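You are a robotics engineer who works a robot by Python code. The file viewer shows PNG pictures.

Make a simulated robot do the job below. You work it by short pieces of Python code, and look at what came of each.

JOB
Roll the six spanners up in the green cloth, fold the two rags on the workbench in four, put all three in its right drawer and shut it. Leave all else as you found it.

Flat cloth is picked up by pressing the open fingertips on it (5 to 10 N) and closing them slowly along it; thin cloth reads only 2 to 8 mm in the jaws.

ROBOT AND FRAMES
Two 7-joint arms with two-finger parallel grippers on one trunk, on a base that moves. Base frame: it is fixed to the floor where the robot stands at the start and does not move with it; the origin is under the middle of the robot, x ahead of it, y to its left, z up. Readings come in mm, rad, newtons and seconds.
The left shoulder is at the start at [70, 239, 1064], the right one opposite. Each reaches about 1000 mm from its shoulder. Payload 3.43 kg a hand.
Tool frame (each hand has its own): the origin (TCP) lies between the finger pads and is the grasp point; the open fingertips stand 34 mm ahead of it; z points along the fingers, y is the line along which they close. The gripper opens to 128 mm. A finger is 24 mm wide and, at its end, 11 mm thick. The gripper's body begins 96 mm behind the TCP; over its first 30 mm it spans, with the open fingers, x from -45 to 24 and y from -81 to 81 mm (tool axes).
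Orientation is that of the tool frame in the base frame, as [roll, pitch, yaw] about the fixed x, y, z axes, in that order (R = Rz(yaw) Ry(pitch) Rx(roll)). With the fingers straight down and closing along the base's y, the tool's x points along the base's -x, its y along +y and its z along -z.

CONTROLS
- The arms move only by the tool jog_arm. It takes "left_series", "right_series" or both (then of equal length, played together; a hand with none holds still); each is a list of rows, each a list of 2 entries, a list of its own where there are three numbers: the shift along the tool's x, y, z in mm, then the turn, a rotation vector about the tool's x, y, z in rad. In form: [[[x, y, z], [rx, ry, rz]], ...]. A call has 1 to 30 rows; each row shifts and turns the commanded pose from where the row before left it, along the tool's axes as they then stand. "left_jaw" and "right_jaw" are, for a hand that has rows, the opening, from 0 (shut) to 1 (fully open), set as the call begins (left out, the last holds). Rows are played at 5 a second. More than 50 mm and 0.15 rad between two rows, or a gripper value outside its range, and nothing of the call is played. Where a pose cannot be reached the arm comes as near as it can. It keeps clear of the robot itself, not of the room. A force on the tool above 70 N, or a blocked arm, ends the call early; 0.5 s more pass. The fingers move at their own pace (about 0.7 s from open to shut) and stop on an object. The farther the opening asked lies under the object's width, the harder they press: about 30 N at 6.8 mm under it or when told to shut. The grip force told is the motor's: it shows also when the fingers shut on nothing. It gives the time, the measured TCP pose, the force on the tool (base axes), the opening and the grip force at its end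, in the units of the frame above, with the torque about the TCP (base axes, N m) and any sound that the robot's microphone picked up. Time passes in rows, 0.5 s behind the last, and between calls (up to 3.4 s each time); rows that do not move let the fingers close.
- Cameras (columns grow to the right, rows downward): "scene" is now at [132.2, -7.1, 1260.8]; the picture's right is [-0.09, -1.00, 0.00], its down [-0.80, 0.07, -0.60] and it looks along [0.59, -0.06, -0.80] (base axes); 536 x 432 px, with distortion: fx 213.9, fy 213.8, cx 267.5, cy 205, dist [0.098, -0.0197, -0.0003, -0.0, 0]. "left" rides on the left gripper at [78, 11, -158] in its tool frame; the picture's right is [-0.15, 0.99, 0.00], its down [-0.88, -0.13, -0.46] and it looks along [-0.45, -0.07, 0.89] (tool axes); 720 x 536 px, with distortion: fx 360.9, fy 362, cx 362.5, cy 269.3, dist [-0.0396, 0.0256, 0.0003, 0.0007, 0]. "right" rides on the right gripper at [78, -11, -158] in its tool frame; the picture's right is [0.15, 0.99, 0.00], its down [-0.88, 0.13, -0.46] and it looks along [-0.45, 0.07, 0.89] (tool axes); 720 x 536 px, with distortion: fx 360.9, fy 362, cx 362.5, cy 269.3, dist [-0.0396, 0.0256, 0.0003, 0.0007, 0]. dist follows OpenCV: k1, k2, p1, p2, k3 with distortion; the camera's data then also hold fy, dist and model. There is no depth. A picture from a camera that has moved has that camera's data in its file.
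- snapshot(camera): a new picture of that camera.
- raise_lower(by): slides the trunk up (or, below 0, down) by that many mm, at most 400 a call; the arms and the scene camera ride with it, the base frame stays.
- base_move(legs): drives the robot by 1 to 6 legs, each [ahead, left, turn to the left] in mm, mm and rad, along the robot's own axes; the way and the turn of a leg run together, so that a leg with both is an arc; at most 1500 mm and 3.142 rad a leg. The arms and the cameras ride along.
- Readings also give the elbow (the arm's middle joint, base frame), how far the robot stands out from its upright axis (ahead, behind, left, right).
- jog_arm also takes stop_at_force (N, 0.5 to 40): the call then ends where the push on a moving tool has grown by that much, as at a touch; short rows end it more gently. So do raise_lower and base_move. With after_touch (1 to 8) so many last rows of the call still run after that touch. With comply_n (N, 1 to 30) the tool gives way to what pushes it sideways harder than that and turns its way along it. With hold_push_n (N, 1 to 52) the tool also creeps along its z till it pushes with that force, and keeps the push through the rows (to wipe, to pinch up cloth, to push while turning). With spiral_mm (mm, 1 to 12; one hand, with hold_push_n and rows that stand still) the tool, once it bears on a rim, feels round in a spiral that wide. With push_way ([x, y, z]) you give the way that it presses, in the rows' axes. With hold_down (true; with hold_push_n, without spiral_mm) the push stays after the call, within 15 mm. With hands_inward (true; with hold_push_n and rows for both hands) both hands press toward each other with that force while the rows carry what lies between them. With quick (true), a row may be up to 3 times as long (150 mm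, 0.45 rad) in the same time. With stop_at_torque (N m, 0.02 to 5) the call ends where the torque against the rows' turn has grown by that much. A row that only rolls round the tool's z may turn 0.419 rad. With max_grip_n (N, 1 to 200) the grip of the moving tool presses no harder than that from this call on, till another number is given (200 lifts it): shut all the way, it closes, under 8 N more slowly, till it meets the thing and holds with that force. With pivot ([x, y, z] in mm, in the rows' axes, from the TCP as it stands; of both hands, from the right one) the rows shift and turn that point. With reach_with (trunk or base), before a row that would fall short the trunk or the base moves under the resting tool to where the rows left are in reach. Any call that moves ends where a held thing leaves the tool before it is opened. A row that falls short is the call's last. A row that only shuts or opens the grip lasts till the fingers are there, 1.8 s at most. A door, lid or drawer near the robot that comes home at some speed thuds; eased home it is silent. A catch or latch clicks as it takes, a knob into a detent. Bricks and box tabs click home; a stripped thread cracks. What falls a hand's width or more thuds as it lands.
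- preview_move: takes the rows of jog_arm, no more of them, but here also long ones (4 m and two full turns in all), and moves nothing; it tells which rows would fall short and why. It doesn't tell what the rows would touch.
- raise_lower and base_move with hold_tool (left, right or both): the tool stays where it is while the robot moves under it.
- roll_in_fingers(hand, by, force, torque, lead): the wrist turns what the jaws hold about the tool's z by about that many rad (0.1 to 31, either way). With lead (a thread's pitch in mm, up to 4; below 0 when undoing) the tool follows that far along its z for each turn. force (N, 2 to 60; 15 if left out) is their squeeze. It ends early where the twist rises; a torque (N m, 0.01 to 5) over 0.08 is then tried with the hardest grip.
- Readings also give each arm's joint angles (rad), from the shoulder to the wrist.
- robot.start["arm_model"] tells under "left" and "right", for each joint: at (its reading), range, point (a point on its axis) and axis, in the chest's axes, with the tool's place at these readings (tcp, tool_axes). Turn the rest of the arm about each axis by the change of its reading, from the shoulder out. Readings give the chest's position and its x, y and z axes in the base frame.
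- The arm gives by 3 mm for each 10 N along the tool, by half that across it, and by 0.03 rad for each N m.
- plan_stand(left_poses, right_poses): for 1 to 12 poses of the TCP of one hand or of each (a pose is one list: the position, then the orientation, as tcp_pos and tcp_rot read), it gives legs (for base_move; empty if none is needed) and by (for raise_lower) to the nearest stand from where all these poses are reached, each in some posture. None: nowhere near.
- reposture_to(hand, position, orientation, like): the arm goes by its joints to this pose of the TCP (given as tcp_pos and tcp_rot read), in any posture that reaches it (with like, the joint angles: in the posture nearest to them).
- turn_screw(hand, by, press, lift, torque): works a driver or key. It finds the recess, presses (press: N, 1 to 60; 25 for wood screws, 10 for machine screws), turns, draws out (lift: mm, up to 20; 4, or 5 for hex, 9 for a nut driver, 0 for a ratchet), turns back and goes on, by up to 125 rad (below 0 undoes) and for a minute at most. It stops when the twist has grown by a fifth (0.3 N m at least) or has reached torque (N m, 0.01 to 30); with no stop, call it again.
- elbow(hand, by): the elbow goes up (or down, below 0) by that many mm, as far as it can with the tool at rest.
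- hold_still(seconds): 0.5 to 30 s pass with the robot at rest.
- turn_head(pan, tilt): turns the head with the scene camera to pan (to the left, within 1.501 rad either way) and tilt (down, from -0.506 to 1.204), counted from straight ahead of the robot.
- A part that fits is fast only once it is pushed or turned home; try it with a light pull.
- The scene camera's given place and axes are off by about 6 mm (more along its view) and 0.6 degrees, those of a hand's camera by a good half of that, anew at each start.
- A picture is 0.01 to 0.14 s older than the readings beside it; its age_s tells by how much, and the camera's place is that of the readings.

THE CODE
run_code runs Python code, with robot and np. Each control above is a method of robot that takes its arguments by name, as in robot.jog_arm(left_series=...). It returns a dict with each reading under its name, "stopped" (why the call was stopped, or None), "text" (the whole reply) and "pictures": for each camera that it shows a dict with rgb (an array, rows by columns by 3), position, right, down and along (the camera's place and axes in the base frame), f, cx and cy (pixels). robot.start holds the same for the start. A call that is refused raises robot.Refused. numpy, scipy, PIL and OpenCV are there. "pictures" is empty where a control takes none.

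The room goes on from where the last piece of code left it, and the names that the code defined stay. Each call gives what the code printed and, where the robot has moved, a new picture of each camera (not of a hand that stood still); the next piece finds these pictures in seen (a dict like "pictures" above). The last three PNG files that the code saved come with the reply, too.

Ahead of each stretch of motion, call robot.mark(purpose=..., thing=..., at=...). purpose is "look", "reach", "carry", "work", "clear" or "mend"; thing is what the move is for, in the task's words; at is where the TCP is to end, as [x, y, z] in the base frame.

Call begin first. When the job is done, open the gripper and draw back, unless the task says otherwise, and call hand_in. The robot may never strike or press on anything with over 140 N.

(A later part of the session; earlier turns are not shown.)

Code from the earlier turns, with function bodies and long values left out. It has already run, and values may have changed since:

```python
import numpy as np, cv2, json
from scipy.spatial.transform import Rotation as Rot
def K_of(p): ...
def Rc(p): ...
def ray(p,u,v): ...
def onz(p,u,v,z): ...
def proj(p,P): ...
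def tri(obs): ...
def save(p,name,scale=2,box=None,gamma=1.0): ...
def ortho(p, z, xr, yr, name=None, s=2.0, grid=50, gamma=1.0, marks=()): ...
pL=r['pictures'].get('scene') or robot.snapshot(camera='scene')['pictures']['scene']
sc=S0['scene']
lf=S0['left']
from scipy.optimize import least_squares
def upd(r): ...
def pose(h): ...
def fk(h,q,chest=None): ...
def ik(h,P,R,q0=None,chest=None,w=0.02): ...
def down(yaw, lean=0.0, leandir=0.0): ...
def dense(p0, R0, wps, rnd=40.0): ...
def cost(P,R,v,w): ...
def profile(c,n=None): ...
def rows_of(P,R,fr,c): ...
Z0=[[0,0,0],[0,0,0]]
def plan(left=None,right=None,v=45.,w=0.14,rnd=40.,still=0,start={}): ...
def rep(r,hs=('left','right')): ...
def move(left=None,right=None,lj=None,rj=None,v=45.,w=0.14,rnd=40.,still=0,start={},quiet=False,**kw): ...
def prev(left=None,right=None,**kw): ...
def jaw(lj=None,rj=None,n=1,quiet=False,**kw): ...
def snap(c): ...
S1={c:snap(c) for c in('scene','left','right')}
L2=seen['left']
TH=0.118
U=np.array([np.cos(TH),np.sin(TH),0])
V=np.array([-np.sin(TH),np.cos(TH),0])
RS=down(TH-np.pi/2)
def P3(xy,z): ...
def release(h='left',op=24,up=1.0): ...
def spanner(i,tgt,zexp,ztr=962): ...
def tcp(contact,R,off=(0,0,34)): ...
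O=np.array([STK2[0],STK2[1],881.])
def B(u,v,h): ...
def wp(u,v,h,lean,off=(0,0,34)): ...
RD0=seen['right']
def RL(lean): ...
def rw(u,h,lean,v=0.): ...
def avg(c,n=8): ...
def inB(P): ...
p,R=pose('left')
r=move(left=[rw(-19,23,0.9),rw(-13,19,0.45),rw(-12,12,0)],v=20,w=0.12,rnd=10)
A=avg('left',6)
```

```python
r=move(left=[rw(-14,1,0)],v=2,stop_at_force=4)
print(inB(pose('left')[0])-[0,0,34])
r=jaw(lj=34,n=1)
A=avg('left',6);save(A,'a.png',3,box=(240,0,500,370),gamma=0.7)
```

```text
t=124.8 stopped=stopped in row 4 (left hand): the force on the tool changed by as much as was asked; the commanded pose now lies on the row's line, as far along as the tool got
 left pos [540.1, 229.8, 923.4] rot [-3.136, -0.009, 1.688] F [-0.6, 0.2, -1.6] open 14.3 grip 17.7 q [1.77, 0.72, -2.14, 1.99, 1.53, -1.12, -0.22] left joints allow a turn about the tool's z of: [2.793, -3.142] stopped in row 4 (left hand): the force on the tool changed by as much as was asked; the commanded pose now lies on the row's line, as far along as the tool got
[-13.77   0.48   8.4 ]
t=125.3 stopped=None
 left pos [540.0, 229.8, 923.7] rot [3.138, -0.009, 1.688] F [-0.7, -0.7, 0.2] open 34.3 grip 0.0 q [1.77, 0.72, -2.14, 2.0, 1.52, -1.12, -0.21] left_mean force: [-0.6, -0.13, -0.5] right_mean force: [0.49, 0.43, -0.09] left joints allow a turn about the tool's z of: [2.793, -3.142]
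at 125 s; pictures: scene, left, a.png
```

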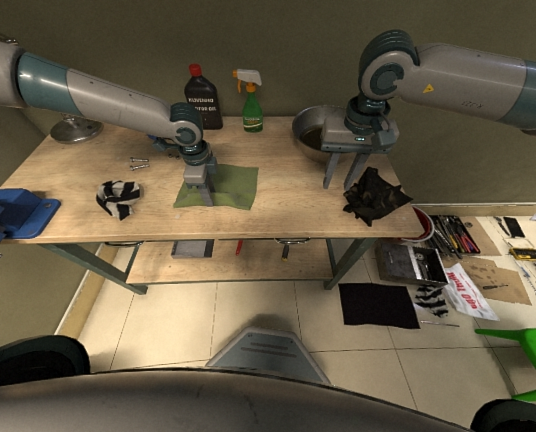

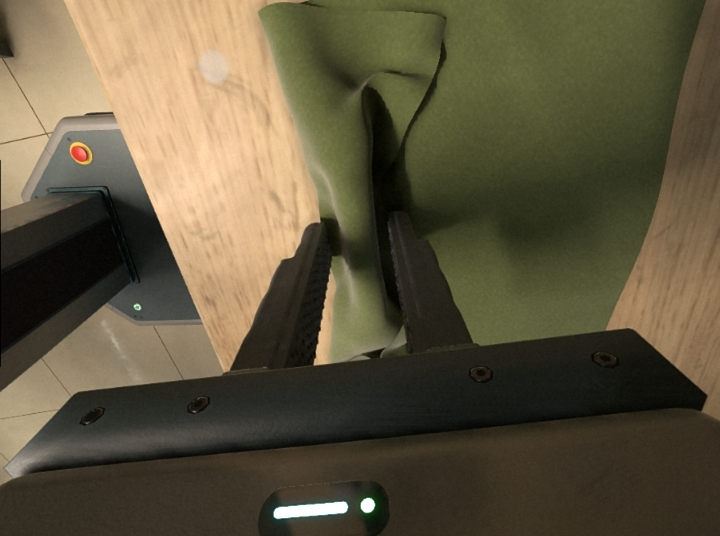

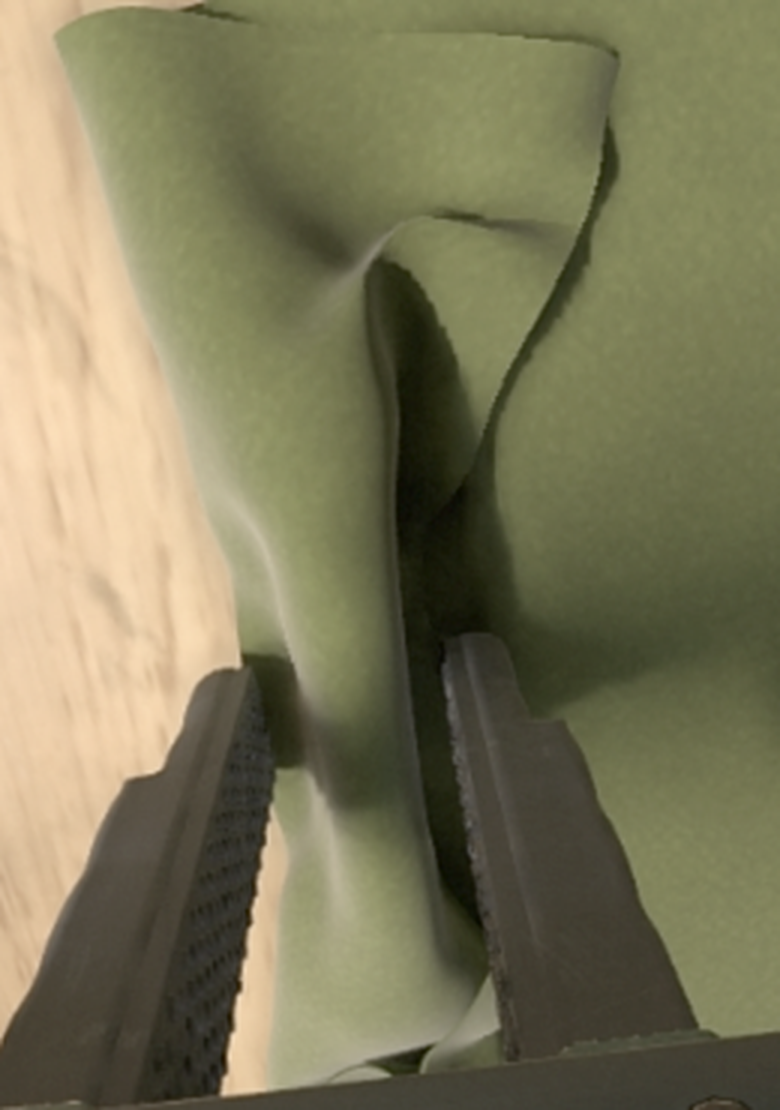

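```python
robot.mark(purpose='reach',thing='the far corners of the green cloth',at=[700,325,935])
RV2=down(0.06)
r=move(left=[rw(-14,55,0),([620,280,1000],down(-0.6))],right=[([600,0,1030],down(0.03))],lj=34,rj=34)
A1=snap('left');A2=snap('right')
ortho(A1,884,(470,780),(60,400),'a.png',s=3,grid=20,gamma=0.8)
ortho(A2,884,(470,780),(60,400),'b.png',s=3,grid=20,gamma=0.7)
```

```text
t=128.4 stopped=None
 left pos [620.7, 279.9, 999.8] rot [-3.138, 0.007, 2.54] F [0.1, -0.2, 0.0] open 34.3 grip 0.0 q [1.88, 0.75, -2.1, 1.75, 1.74, -1.22, 0.3]
 right pos [599.8, 0.6, 1030.2] rot [-3.14, -0.002, -3.112] F [-0.1, -0.1, 0.0] open 33.9 grip 0.0 q [1.51, 0.27, -1.47, 1.63, -1.63, 1.66, -1.81] left joints allow a turn about the tool's z of: [3.316, -2.793] right joints allow a turn about the tool's z of: [4.887, -1.047]
at 128 s; pictures: scene, right, left, a.png, b.png
```

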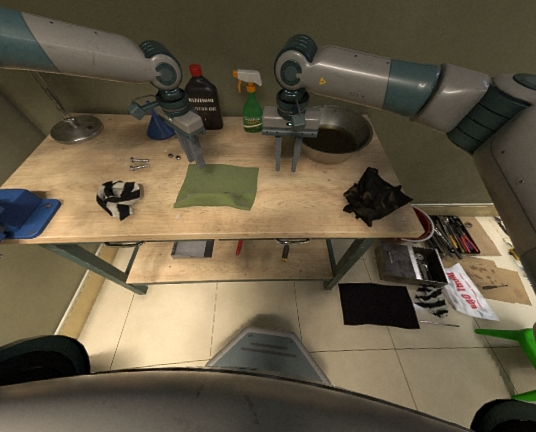

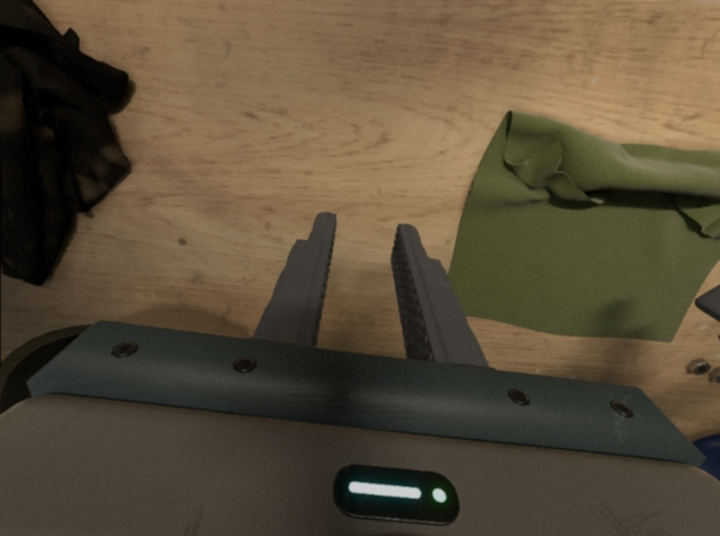

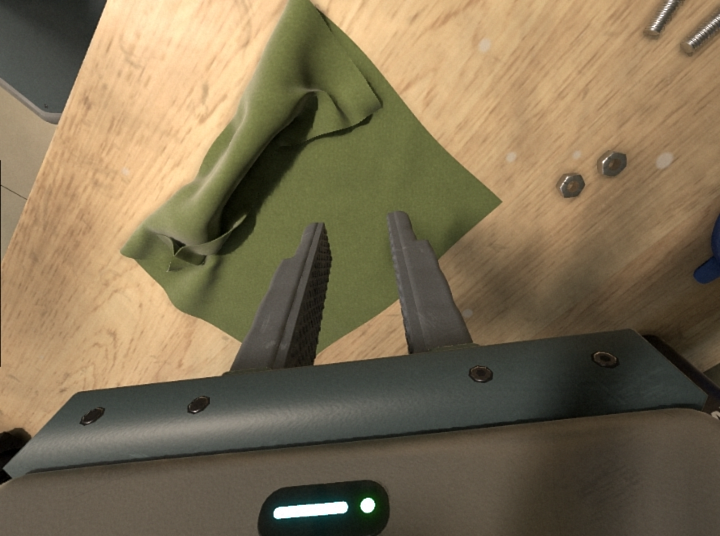

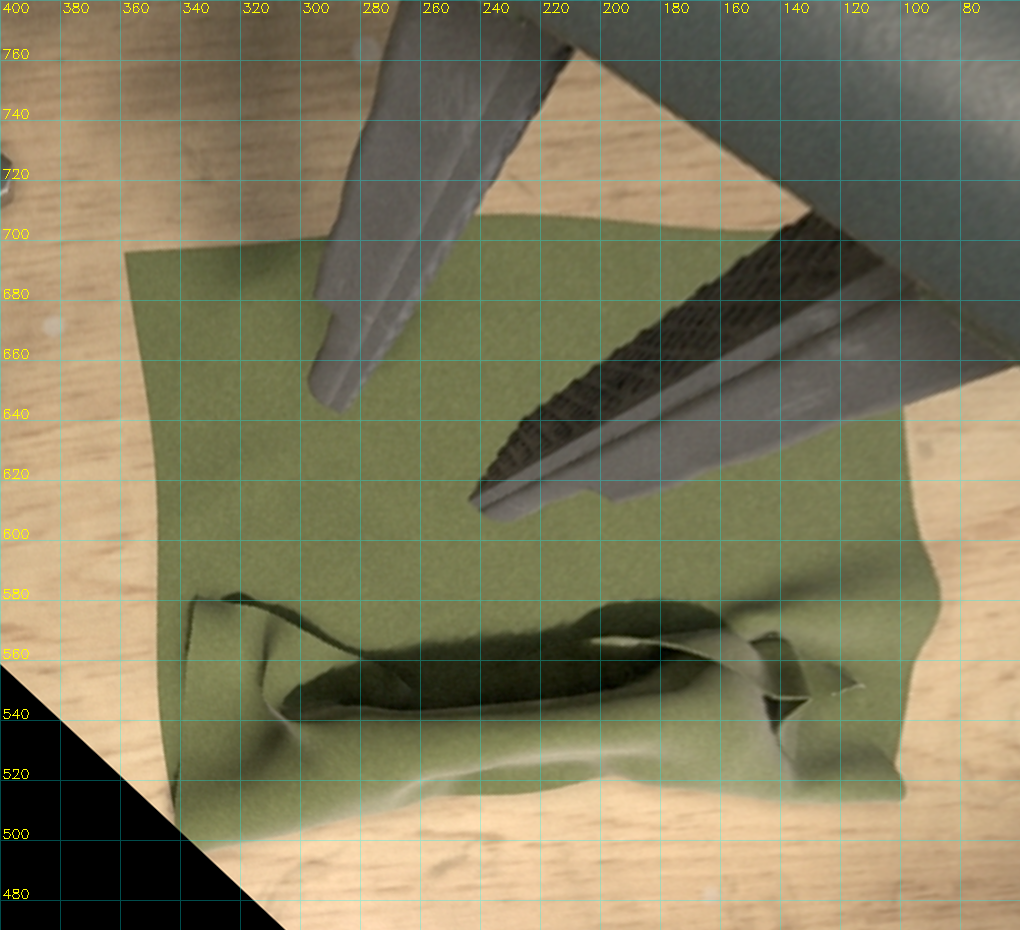

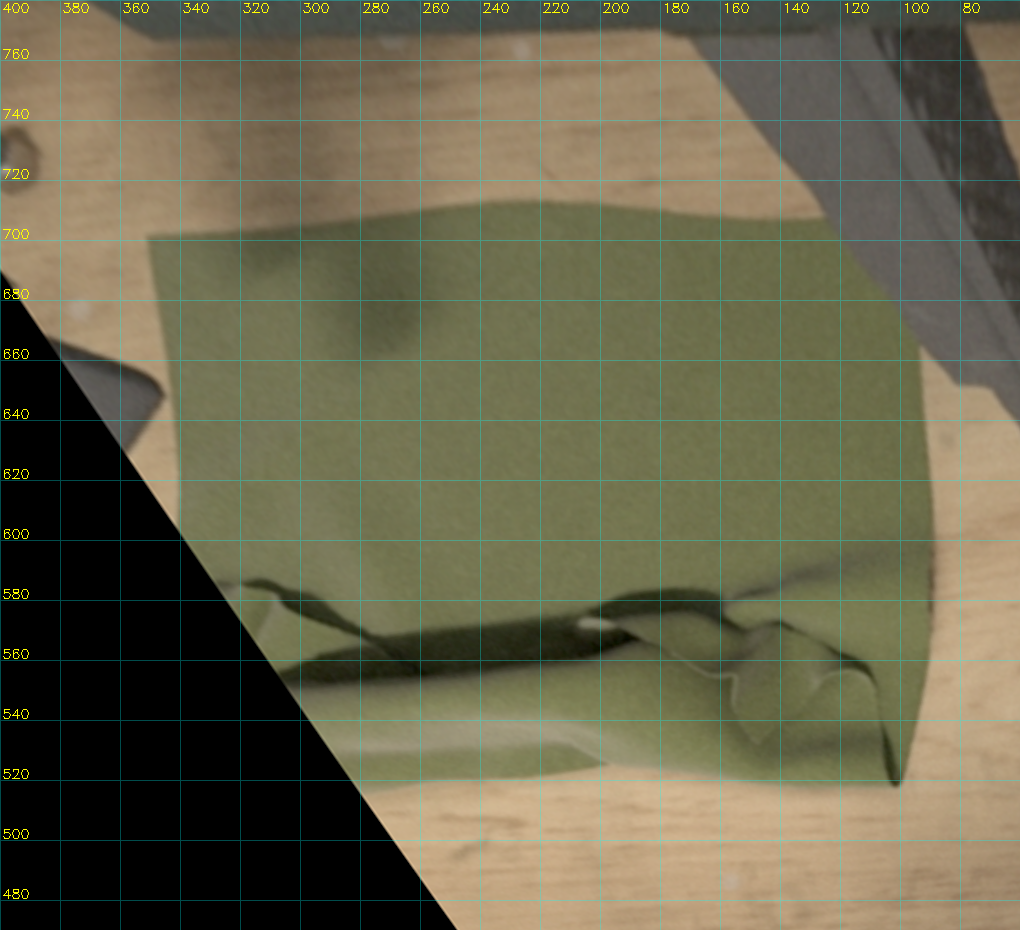

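```python
from scipy import ndimage as ndi
LIB=[('left',lf),('left',S1['left']),('left',L2),('left',A1),('left',A),('right',S1['right']),('right',RD0),('right',A2),('scene',sc),('scene',pL),('scene',S1['scene']),('scene',avg('scene',8))]
XR=(400,900);YR=(-400,700);SS=1.0
def woodmask(im):
    f=im.astype(np.float32)+1;g=ndi.gaussian_filter(f,(1.5,1.5,0))
    rg=g[...,0]/g[...,1];gb=g[...,1]/g[...,2]
    return (rg>1.1)&(rg<1.5)&(gb>1.1)&(g[...,0]>60)
def prep(p):
    im=ortho(p,880,XR,YR,s=SS,grid=0);m=woodmask(im)
    X,Y=np.meshgrid(XR[1]-np.arange(im.shape[0])/SS,YR[1]-np.arange(im.shape[1])/SS,indexing='ij')
    m&=(X>(452-0.122*Y+12))&(Y>-330)
    m=ndi.binary_closing(m,iterations=5)&(im.sum(-1)>60)
    m=ndi.binary_erosion(m,iterations=5)
    g=np.log(im.astype(np.float32).mean(-1)+5)
    hp=ndi.gaussian_filter(g,1.2)-ndi.gaussian_filter(g*m,6)/(ndi.gaussian_filter(m*1.,6)+1e-6)
    return (hp*m).astype(np.float32),m
PR=[prep(p) for c,p in LIB]
M=[]
for i in range(len(LIB)):
  for j in range(i+1,len(LIB)):
    if LIB[i][0]=='scene' and LIB[j][0]=='scene':continue
    (a,ma),(b,mb)=PR[i],PR[j];hw=28;sr=20
    for y in range(hw+sr,a.shape[0]-hw-sr,25):
      for x in range(hw+sr,a.shape[1]-hw-sr,25):
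        if ma[y-hw:y+hw,x-hw:x+hw].mean()<.9 or mb[y-hw:y+hw,x-hw:x+hw].mean()<.9:continue
        c=cv2.matchTemplate(b[y-hw-sr:y+hw+sr,x-hw-sr:x+hw+sr],a[y-hw:y+hw,x-hw:x+hw],cv2.TM_CCOEFF_NORMED)
        k=np.unravel_index(c.argmax(),c.shape)
        if c[k]<0.62 or min(k)<2 or max(k)>2*sr-2:continue
        d=[0.5*(c[k[0]-1,k[1]]-c[k[0]+1,k[1]])/(c[k[0]-1,k[1]]-2*c[k]+c[k[0]+1,k[1]]),0.5*(c[k[0],k[1]-1]-c[k[0],k[1]+1])/(c[k[0],k[1]-1]-2*c[k]+c[k[0],k[1]+1])]
        Pa=np.array([XR[1]-y,YR[1]-x,880.]);Pb=Pa-[k[0]-sr+d[0],k[1]-sr+d[1],0]
        M.append((i,j,Pa,Pb,c[k]))
print(len(M))
CI={'left':0,'right':1,'scene':2}
def corr(p,t):
    q=dict(p);R=Rc(p);R2=R@Rot.from_rotvec(t[3:]).as_matrix()
    q['position']=np.array(p['position'])+R@t[:3];q['right'],q['down'],q['along']=R2.T;return q
I=np.array([m[0] for m in M]);J=np.array([m[1] for m in M]);PA=np.array([m[2] for m in M]);PB=np.array([m[3] for m in M])
def mapP(x,idx,P):
    out=np.zeros_like(P)
    for k,(c,p) in enumerate(LIB):
        s=idx==k
        if not s.any():continue
        q=corr(p,x[6*CI[c]:6*CI[c]+6]);d=((P[s]-p['position'])@Rc(p))@Rc(q).T
        out[s]=q['position']+d*((880-q['position'][2])/d[:,2])[:,None]
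    return out
sig=np.r_[[3]*3,[.005]*3,[3]*3,[.005]*3,[6]*3,[.01]*3]
def res(x):
    e=mapP(x,I,PA)-mapP(x,J,PB);return np.r_[e@U/1.0,e@V/2.0,x/sig*2]
s_=least_squares(res,np.zeros(18),loss='soft_l1',x_scale=sig);CAL=s_.x
print(np.round(CAL.reshape(3,6)*[1,1,1,57.3,57.3,57.3],2))
e0=PA-PB;e=mapP(CAL,I,PA)-mapP(CAL,J,PB)
for i,j in sorted(set(zip(I,J))):
    s=(I==i)&(J==j)
    if s.sum()>5:print(i,j,s.sum(),np.median(e0[s],0)[:2],np.median(e[s],0)[:2])
```

```text
1119
[[ 2.59 -0.36 -0.93 -0.26  0.03 -0.03]
 [ 0.86  1.25 -3.56  0.12  0.21 -0.47]
 [ 5.63 -0.39 12.41  0.08 -0.15 -0.57]]
0 1 19 [ 0.37 -0.22] [-0.37  0.04]
0 3 8 [ 0.72 -2.21] [-0.54 -0.68]
0 8 9 [-9.06 -7.52] [0.11 0.33]
0 9 13 [-0.23 -6.55] [0.57 0.27]
0 10 16 [ -4.82 -13.25] [-0.22 -0.28]
0 11 13 [ -5.15 -13.6 ] [-0.33 -0.31]
1 2 33 [ 0.38 -3.  ] [-0.18 -0.14]
1 3 20 [ 0.38 -1.16] [-0.16 -0.06]
1 5 14 [-1.94  1.85] [0.07 0.22]
1 6 8 [-1.99  0.5 ] [0.06 0.02]
1 7 28 [-0.83 -1.18] [ 0.04 -0.11]
1 8 61 [-6.29 -4.48] [ 0.15 -0.04]
1 9 70 [3.22 4.03] [0.33 0.61]
1 10 117 [-4.44 -7.99] [ 0.   -0.14]
1 11 101 [-6.51 -9.13] [ 0.05 -0.24]
2 8 31 [-8.27 -2.62] [-0.93 -0.12]
2 9 38 [2.55 5.02] [-0.16  0.39]
2 10 44 [-2.2  -1.42] [ 0.08 -0.32]
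2 11 6 [-4.05  4.55] [-0.9   2.16]
3 6 25 [-3.89  3.3 ] [0.22 0.2 ]
3 7 30 [-3.51  1.13] [ 0.1  -0.17]
3 8 9 [-13.97 -16.56] [0.63 1.02]
3 10 21 [ -7.96 -11.41] [ 0.11 -0.02]
3 11 50 [-1.02 -6.71] [ 0.22 -0.03]
5 6 6 [ 0.15 -1.84] [ 0.35 -0.19]
5 7 9 [ 0.44 -4.44] [ 0.14 -0.53]
5 8 19 [-2.22 -4.82] [-0.77  0.6 ]
5 9 20 [7.28 2.88] [-0.44  1.27]
5 10 22 [ 3.85 -4.81] [ 0.06 -0.13]
5 11 10 [ 4.14 -4.24] [ 0.08 -0.2 ]
6 7 33 [ 0.33 -2.36] [-0.13 -0.31]
6 8 6 [-1.74 -3.13] [ 0.31 -0.18]
6 9 7 [7.63 3.9 ] [0.45 0.4 ]
6 10 8 [ 3.64 -2.97] [-0.05 -0.41]
6 11 39 [ 4.46 -6.05] [ 0.06 -0.18]
7 8 22 [-4.05 -0.31] [ 0.49 -0.34]
7 9 26 [5.99 6.59] [0.4  0.42]
7 10 28 [ 1.31 -0.13] [-0.1  -0.26]
7 11 69 [ 3.02 -1.4 ] [ 0.05 -0.11]
at 128 s; pictures: none, as the robot has not moved
```

```python
def cal(c,p): return corr(p,CAL[6*CI[c]:6*CI[c]+6])
def snap(c): return cal(c,robot.snapshot(camera=c)['pictures'][c])
def avg(c,n=8):
    ps=[snap(c) for _ in range(n)];p=dict(ps[-1]);p['rgb']=np.clip(np.mean([q['rgb'].astype(np.float32) for q in ps],0)+.5,0,255).astype(np.uint8);return p
ortho(cal('right',A2),881,(470,780),(60,400),'b.png',s=3,grid=20,gamma=0.7)
ortho(avg('scene'),881,(470,780),(60,400),'a.png',s=3,grid=20)
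for P in([700,125,915],[700,125,990],[600,120,1020],[470,110,960]):
    for ln in(-0.4,0,0.2): print(P,ln,ik('right',np.array(P),down(0.06,ln,0.06))[1:])
```

```text
[700, 125, 915] -0.4 (np.float64(0.011963521297917654), np.float64(3.3363593322029886e-05))
[700, 125, 915] 0 (np.float64(0.046937474647739647), np.float64(0.0002559714533484151))
[700, 125, 915] 0.2 (np.float64(4.543740165075354), np.float64(0.026800882092376205))
[700, 125, 990] -0.4 (np.float64(0.009802184035449437), np.float64(2.4925173500541702e-05))
[700, 125, 990] 0 (np.float64(0.03916488414777235), np.float64(0.00022332329962420228))
[700, 125, 990] 0.2 (np.float64(1.4665666913990079), np.float64(0.008600071856687227))
[600, 120, 1020] -0.4 (np.float64(0.004762976390279721), np.float64(6.837674800055358e-05))
[600, 120, 1020] 0 (np.float64(0.007724466819895386), np.float64(4.1871887322709455e-05))
[600, 120, 1020] 0.2 (np.float64(0.01586571670128349), np.float64(0.00010364267242994957))
[470, 110, 960] -0.4 (np.float64(0.012117011346552029), np.float64(0.00012971121883651314))
[470, 110, 960] 0 (np.float64(0.006301462701852551), np.float64(5.7762163885498766e-05))
[470, 110, 960] 0.2 (np.float64(0.003347034324423975), np.float64(2.474242160694362e-05))
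at 128 s; pictures: b.png, a.png
```

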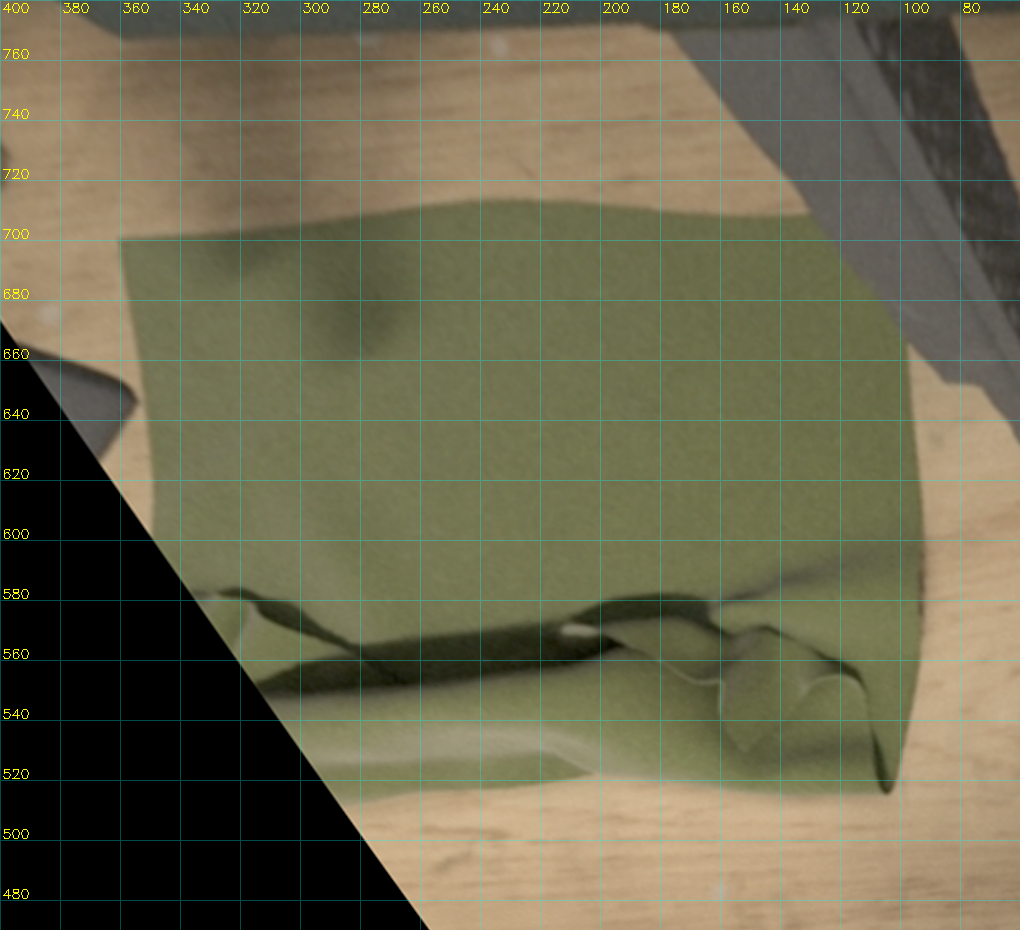

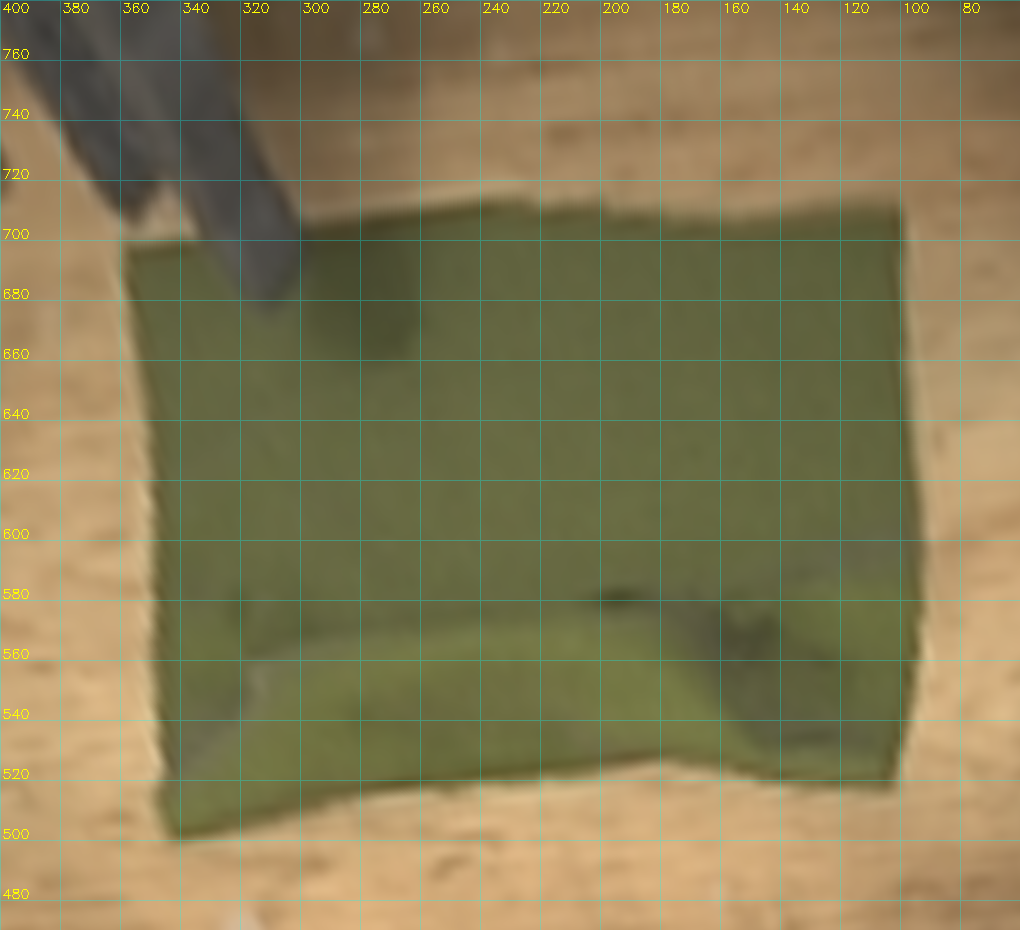

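```python
RV2=down(0.04)
r=move(left=[([697,338,950],RV2),([697,338,917.5],RV2)],right=[([705,122,955],RV2),([705,122,917.5],RV2)],lj=30,rj=30,rnd=25)
robot.mark(purpose='work',thing='pinch the far corners of the green cloth',at=[697,323,915])
r=upd(robot.jog_arm(left_series=[Z0]*4,right_series=[Z0]*4,hold_push_n=7));rep(r)
r=upd(robot.jog_arm(left_series=[[[0,-2.5,0],[0,0,0]]]*6+[Z0]*3,right_series=[[[0,2.5,0],[0,0,0]]]*6+[Z0]*3,hold_push_n=7,left_jaw=0,right_jaw=0,max_grip_n=7));rep(r)
```

```text
t=130.4 stopped=None
 left pos [697.1, 338.4, 918.2] rot [3.138, 0.0, -3.108] F [-0.2, -0.3, -0.1] open 30.4 grip 0.0 q [1.71, 0.67, -2.14, 1.36, 1.79, -1.13, 0.65]
 right pos [705.7, 122.4, 918.4] rot [3.138, 0.0, -3.103] F [0.5, 0.2, 0.3] open 29.9 grip 0.0 q [1.4, -0.17, -1.55, 0.79, -1.73, 1.48, -2.22] left joints allow a turn about the tool's z of: [3.665, -2.443] right joints allow a turn about the tool's z of: [5.236, -0.698]
t=131.4 stopped=None
 left pos [696.9, 337.9, 914.9] rot [3.14, 0.003, -3.107] F [-1.1, 0.1, 8.5] open 30.4 grip 0.0 q [1.7, 0.67, -2.13, 1.36, 1.78, -1.13, 0.64]
 right pos [705.5, 122.5, 915.4] rot [3.14, 0.005, -3.103] F [2.1, -0.2, 8.3] open 29.9 grip 0.0 q [1.39, -0.17, -1.55, 0.78, -1.74, 1.47, -2.23] left_mean force: [-0.09, 0.23, 3.51] right_mean force: [1.07, -0.1, 3.77] left joints allow a turn about the tool's z of: [3.665, -2.443] right joints allow a turn about the tool's z of: [5.236, -0.698]
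t=133.4 stopped=None
 left pos [697.5, 323.8, 914.9] rot [-3.14, 0.002, -3.101] F [-1.2, 0.2, 6.6] open 2.0 grip 19.1 q [1.7, 0.66, -2.12, 1.36, 1.78, -1.13, 0.67]
 right pos [705.1, 137.6, 915.5] rot [3.14, 0.005, -3.1] F [0.8, 0.3, 6.0] open 1.8 grip 29.9 q [1.4, -0.22, -1.55, 0.71, -1.73, 1.47, -2.25] left_mean force: [-0.29, 1.18, 6.93] right_mean force: [0.43, -0.49, 6.41] left joints allow a turn about the tool's z of: [3.665, -2.443] right joints allow a turn about the tool's z of: [5.236, -0.698]
at 133 s; pictures: scene, right, left
```

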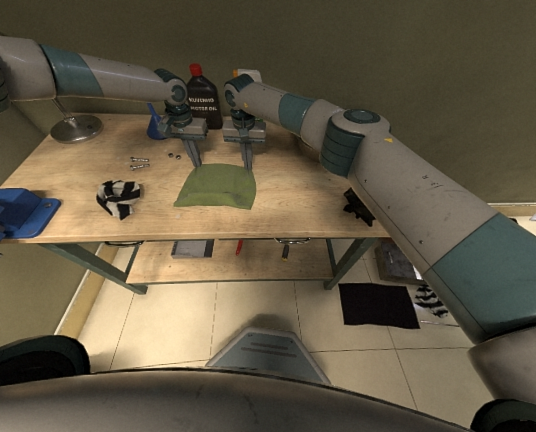

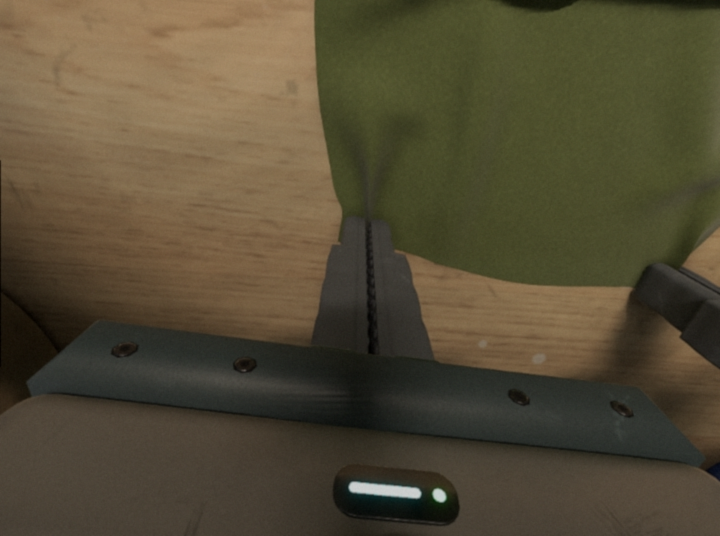

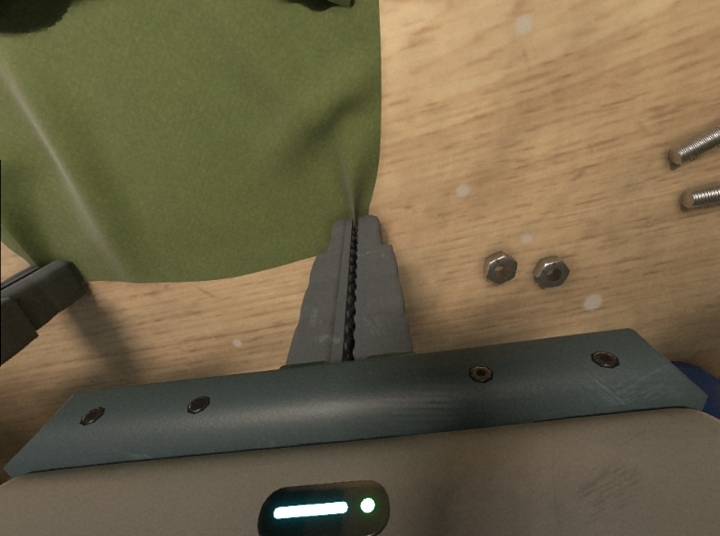

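```python
robot.mark(purpose='work',thing='wrap the green cloth over the spanners',at=wp(-92,76,10,-0.35)[0].tolist())
def wq(u,v,h,lean,yaw=TH):
    R=down(yaw,lean,TH);return (tcp(B(u,v,h),R),R)
Lw=[wq(140,76,45,0,0.05),wq(90,76,100,-0.05,0.07),wq(15,76,122,-0.15),wq(-50,76,100,-0.25),wq(-82,76,55,-0.3)]
Rw=[wq(127,-110,42,0,0.05),wq(80,-110,92,-0.05,0.07),wq(12,-110,110,-0.2),wq(-45,-110,90,-0.35),wq(-72,-110,52,-0.45)]
r=move(left=Lw,right=Rw,v=22,w=0.08,rnd=30,max_grip_n=200,lj=0,rj=0)
```

```text
t=137.3 stopped=None
 left pos [453.8, 295.9, 966.5] rot [3.14, 0.295, -3.028] F [0.5, 0.5, 0.5] open 2.0 grip 19.4 q [1.85, 1.03, -2.18, 2.48, 1.05, -1.25, 1.65]
 right pos [480.2, 111.1, 960.9] rot [-3.14, 0.449, -3.026] F [-1.2, 1.5, -0.3] open 1.8 grip 30.0 q [1.46, 0.02, -1.72, 2.04, -2.16, 1.64, -1.22] left joints allow a turn about the tool's z of: [4.712, -1.396] right joints allow a turn about the tool's z of: [4.538, -2.094]
at 137 s; pictures: scene, right, left
```

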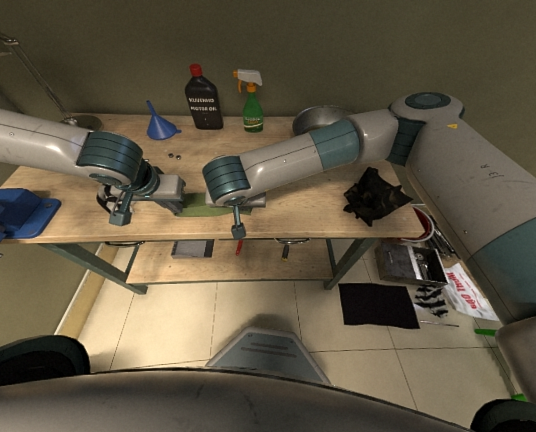

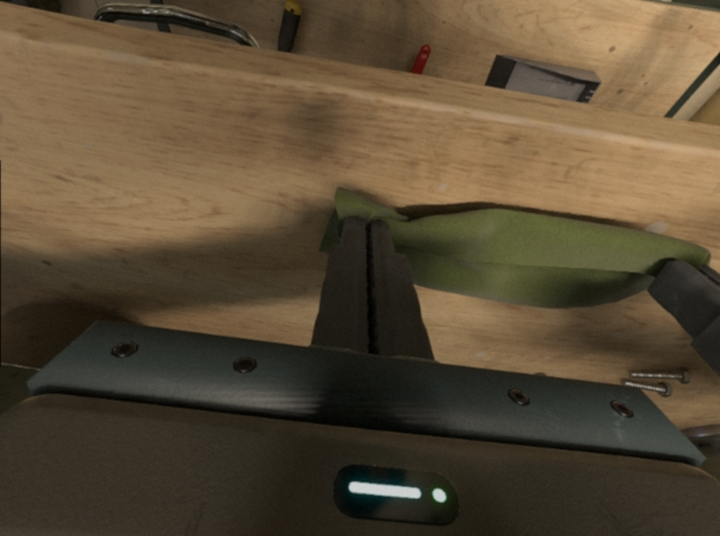

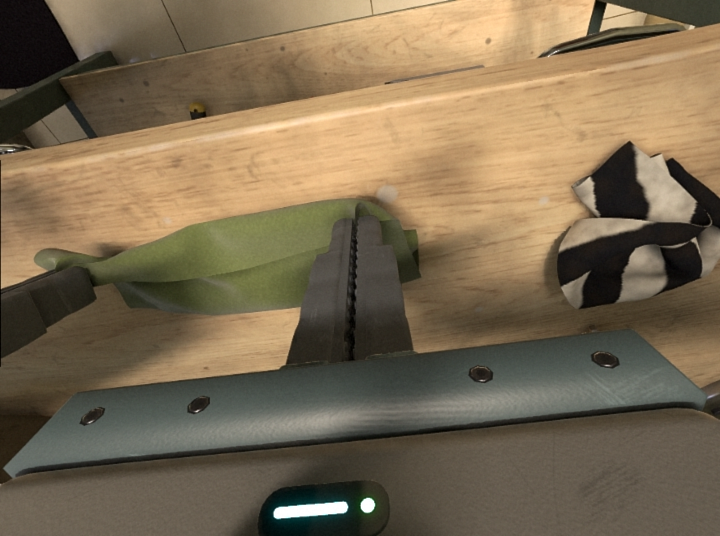

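```python
A1=avg('left',4);A2=avg('right',4)
ortho(A1,895,(400,660),(60,400),'a.png',s=3,grid=20,gamma=0.8)
ortho(A2,895,(400,660),(60,400),'b.png',s=3,grid=20,gamma=0.7)
save(avg('scene'),'c.png',8,box=(160,150,280,240))
```

```text
at 137 s; pictures: a.png, b.png, c.png
```

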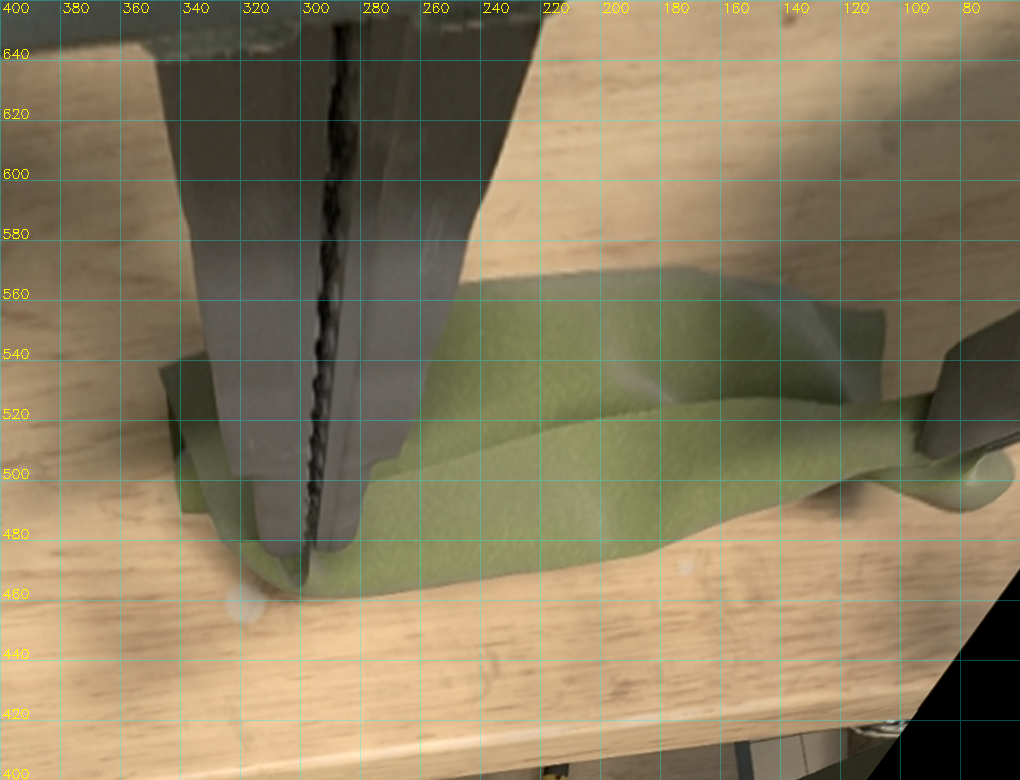

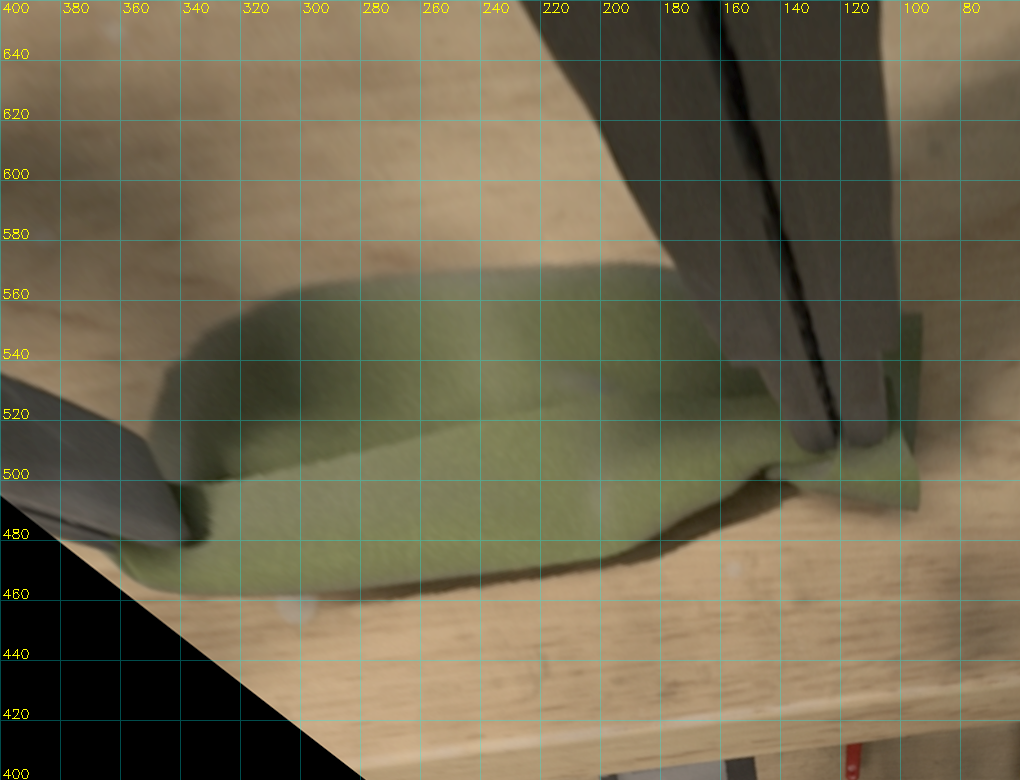

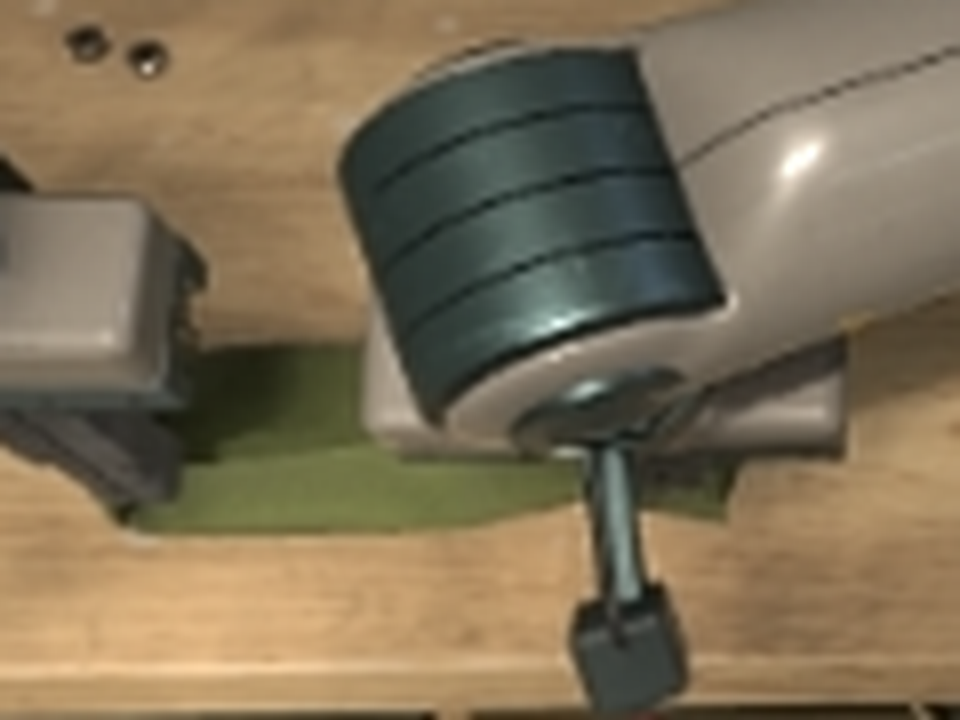

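```python
r=move(left=[wq(-95,76,35,-0.3),wq(-100,76,14,-0.3)],right=[wq(-86,-110,35,-0.6),wq(-92,-110,14,-0.7)],v=14,w=0.1,rnd=15)
robot.mark(purpose='clear',thing='the edge of the green cloth',at=B(-110,76,100).tolist())
r=jaw(lj=20,rj=20,quiet=True)
r=move(left=[wq(-118,76,25,-0.2),wq(-110,76,80,-0.05)],right=[wq(-118,-110,25,-0.6),wq(-115,-125,80,-0.3)],v=22,rnd=15)
robot.mark(purpose='reach',thing='the roll',at=B(-15,0,120).tolist())
r=move(left=[(B(-15,10,135),RS)],right=[([520,-110,1050],down(0.))],lj=70,rj=40)
A1=avg('left',4);A2=avg('right',4)
ortho(A1,890,(400,660),(60,400),'a.png',s=3,grid=20,gamma=0.8)
save(A2,'c.png',4,box=(480,150,720,350),gamma=0.7)
```

```text
t=139.2 stopped=None
 left pos [435.2, 293.2, 927.3] rot [3.14, 0.304, -3.028] F [1.0, 0.4, 0.5] open 2.0 grip 19.0 q [1.68, 1.04, -2.13, 2.5, 0.89, -1.29, 1.71]
 right pos [453.6, 108.8, 921.2] rot [3.138, 0.696, -3.023] F [-2.0, 2.2, -1.2] open 1.8 grip 29.7 q [1.46, -0.09, -1.98, 2.15, -2.46, 1.72, -0.93] left joints allow a turn about the tool's z of: [4.887, -1.396] right joints allow a turn about the tool's z of: [4.363, -1.92]
t=141.4 stopped=None
 left pos [433.9, 292.8, 994.9] rot [3.142, 0.049, -3.023] F [-0.6, 0.2, -0.1] open 19.8 grip 0.1 q [1.86, 1.05, -2.03, 2.39, 1.46, -1.32, 1.44]
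 right pos [443.6, 91.7, 993.2] rot [3.142, 0.304, -3.021] F [-0.7, 0.7, -0.8] open 19.8 grip 0.0 q [1.56, 0.05, -1.68, 2.11, -1.93, 1.59, -1.18] left joints allow a turn about the tool's z of: [4.363, -1.571] right joints allow a turn about the tool's z of: [4.363, -1.92]
t=144.6 stopped=None
 left pos [538.3, 238.9, 1015.8] rot [-3.138, -0.003, 1.688] F [-0.2, 0.4, -0.1] open 69.5 grip 0.1 q [1.86, 0.8, -1.98, 2.04, 1.66, -1.31, -0.27]
 right pos [520.2, -110.6, 1049.7] rot [-3.142, 0.002, 3.138] F [0.2, 0.6, -0.5] open 39.6 grip 0.1 q [1.61, 0.57, -1.55, 2.04, -1.52, 1.59, -1.67] left joints allow a turn about the tool's z of: [2.618, -3.316] right joints allow a turn about the tool's z of: [4.712, -1.222]
at 145 s; pictures: scene, right, left, a.png, c.png
```

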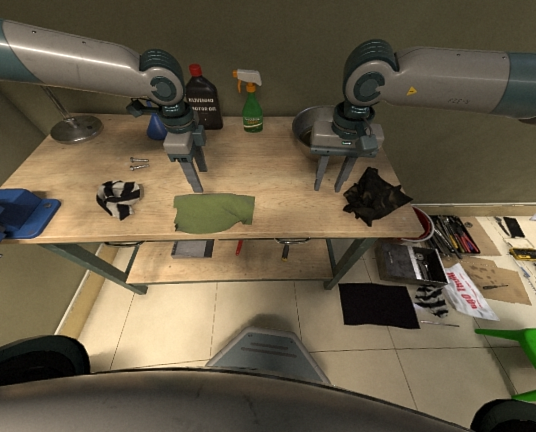

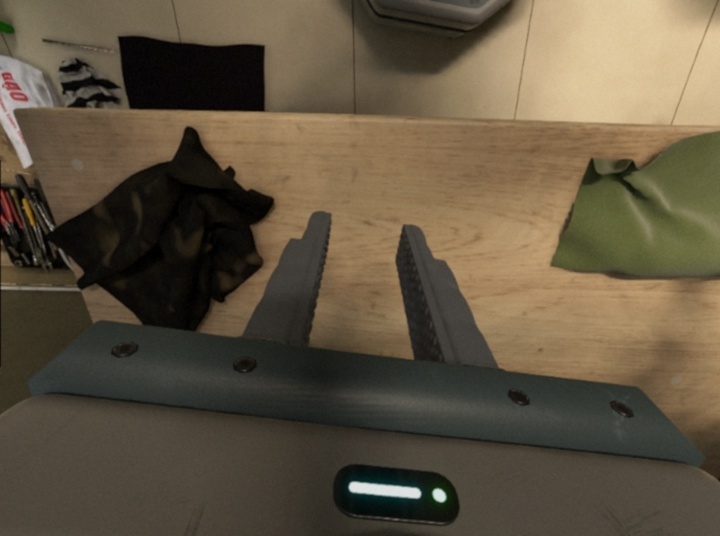

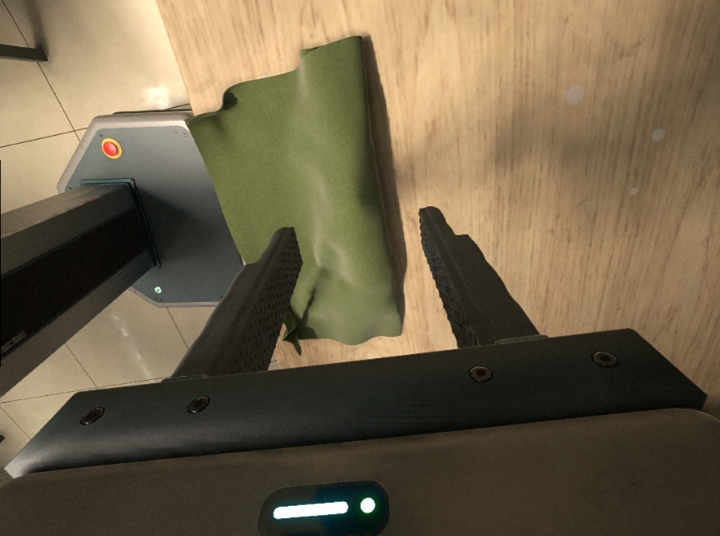

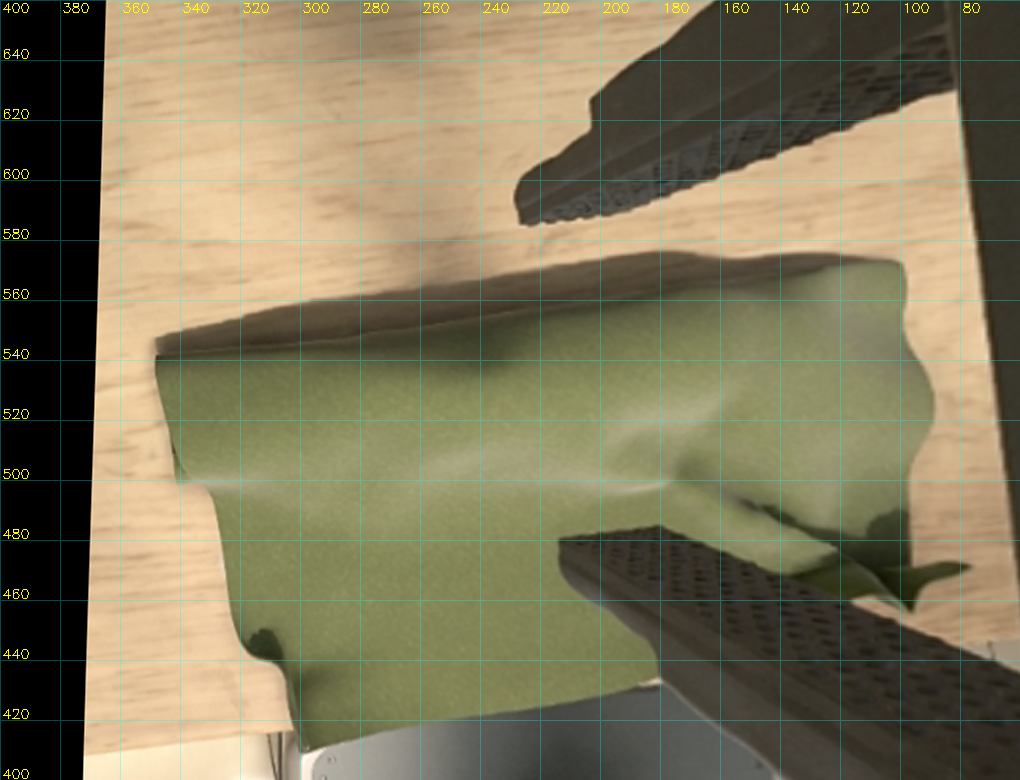

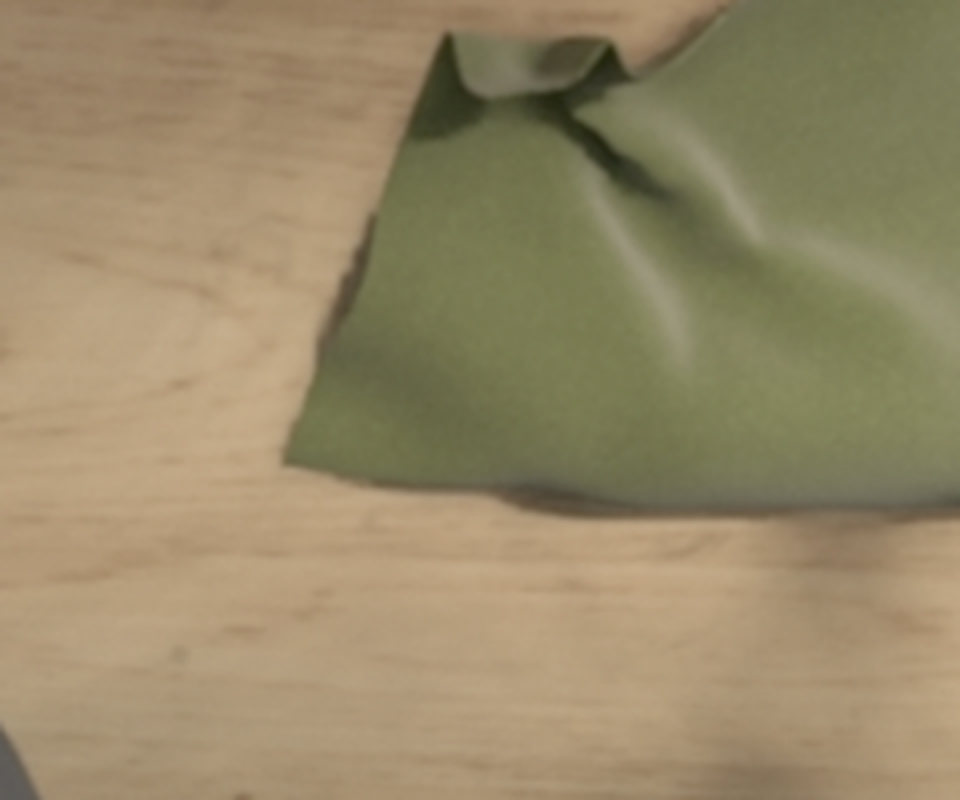

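```python
robot.mark(purpose='reach',thing='the roll',at=rw(-28,1.2,0,-2)[0].tolist())
r=move(left=[rw(-28,50,0,-2),rw(-28,1.5,0,-2)],lj=74,v=25)
save(snap('left'),'a.png',3,box=(200,0,520,370),gamma=0.8)
r=jaw(lj=0,n=2,max_grip_n=20)
save(snap('left'),'b.png',3,box=(200,0,520,370),gamma=0.8)
save(snap('right'),'c.png',4,box=(480,100,720,330),gamma=0.7)
```

```text
t=146.3 stopped=None
 left pos [526.3, 226.3, 915.9] rot [3.138, -0.002, 1.688] F [0.2, -0.2, 0.4] open 73.7 grip 0.1 q [1.7, 0.76, -2.05, 2.04, 1.46, -1.18, -0.17] left joints allow a turn about the tool's z of: [2.793, -3.142]
t=149.3 stopped=None
 left pos [526.3, 226.3, 916.8] rot [3.14, 0.0, 1.691] F [0.1, -0.1, 0.3] open 16.1 grip 18.0 q [1.7, 0.76, -2.05, 2.04, 1.46, -1.18, -0.17] left_mean force: [-0.16, -0.2, 0.43] right_mean force: [0.34, 0.52, -0.28] left joints allow a turn about the tool's z of: [2.793, -3.142]
at 149 s; pictures: scene, left, a.png, b.png, c.png
```

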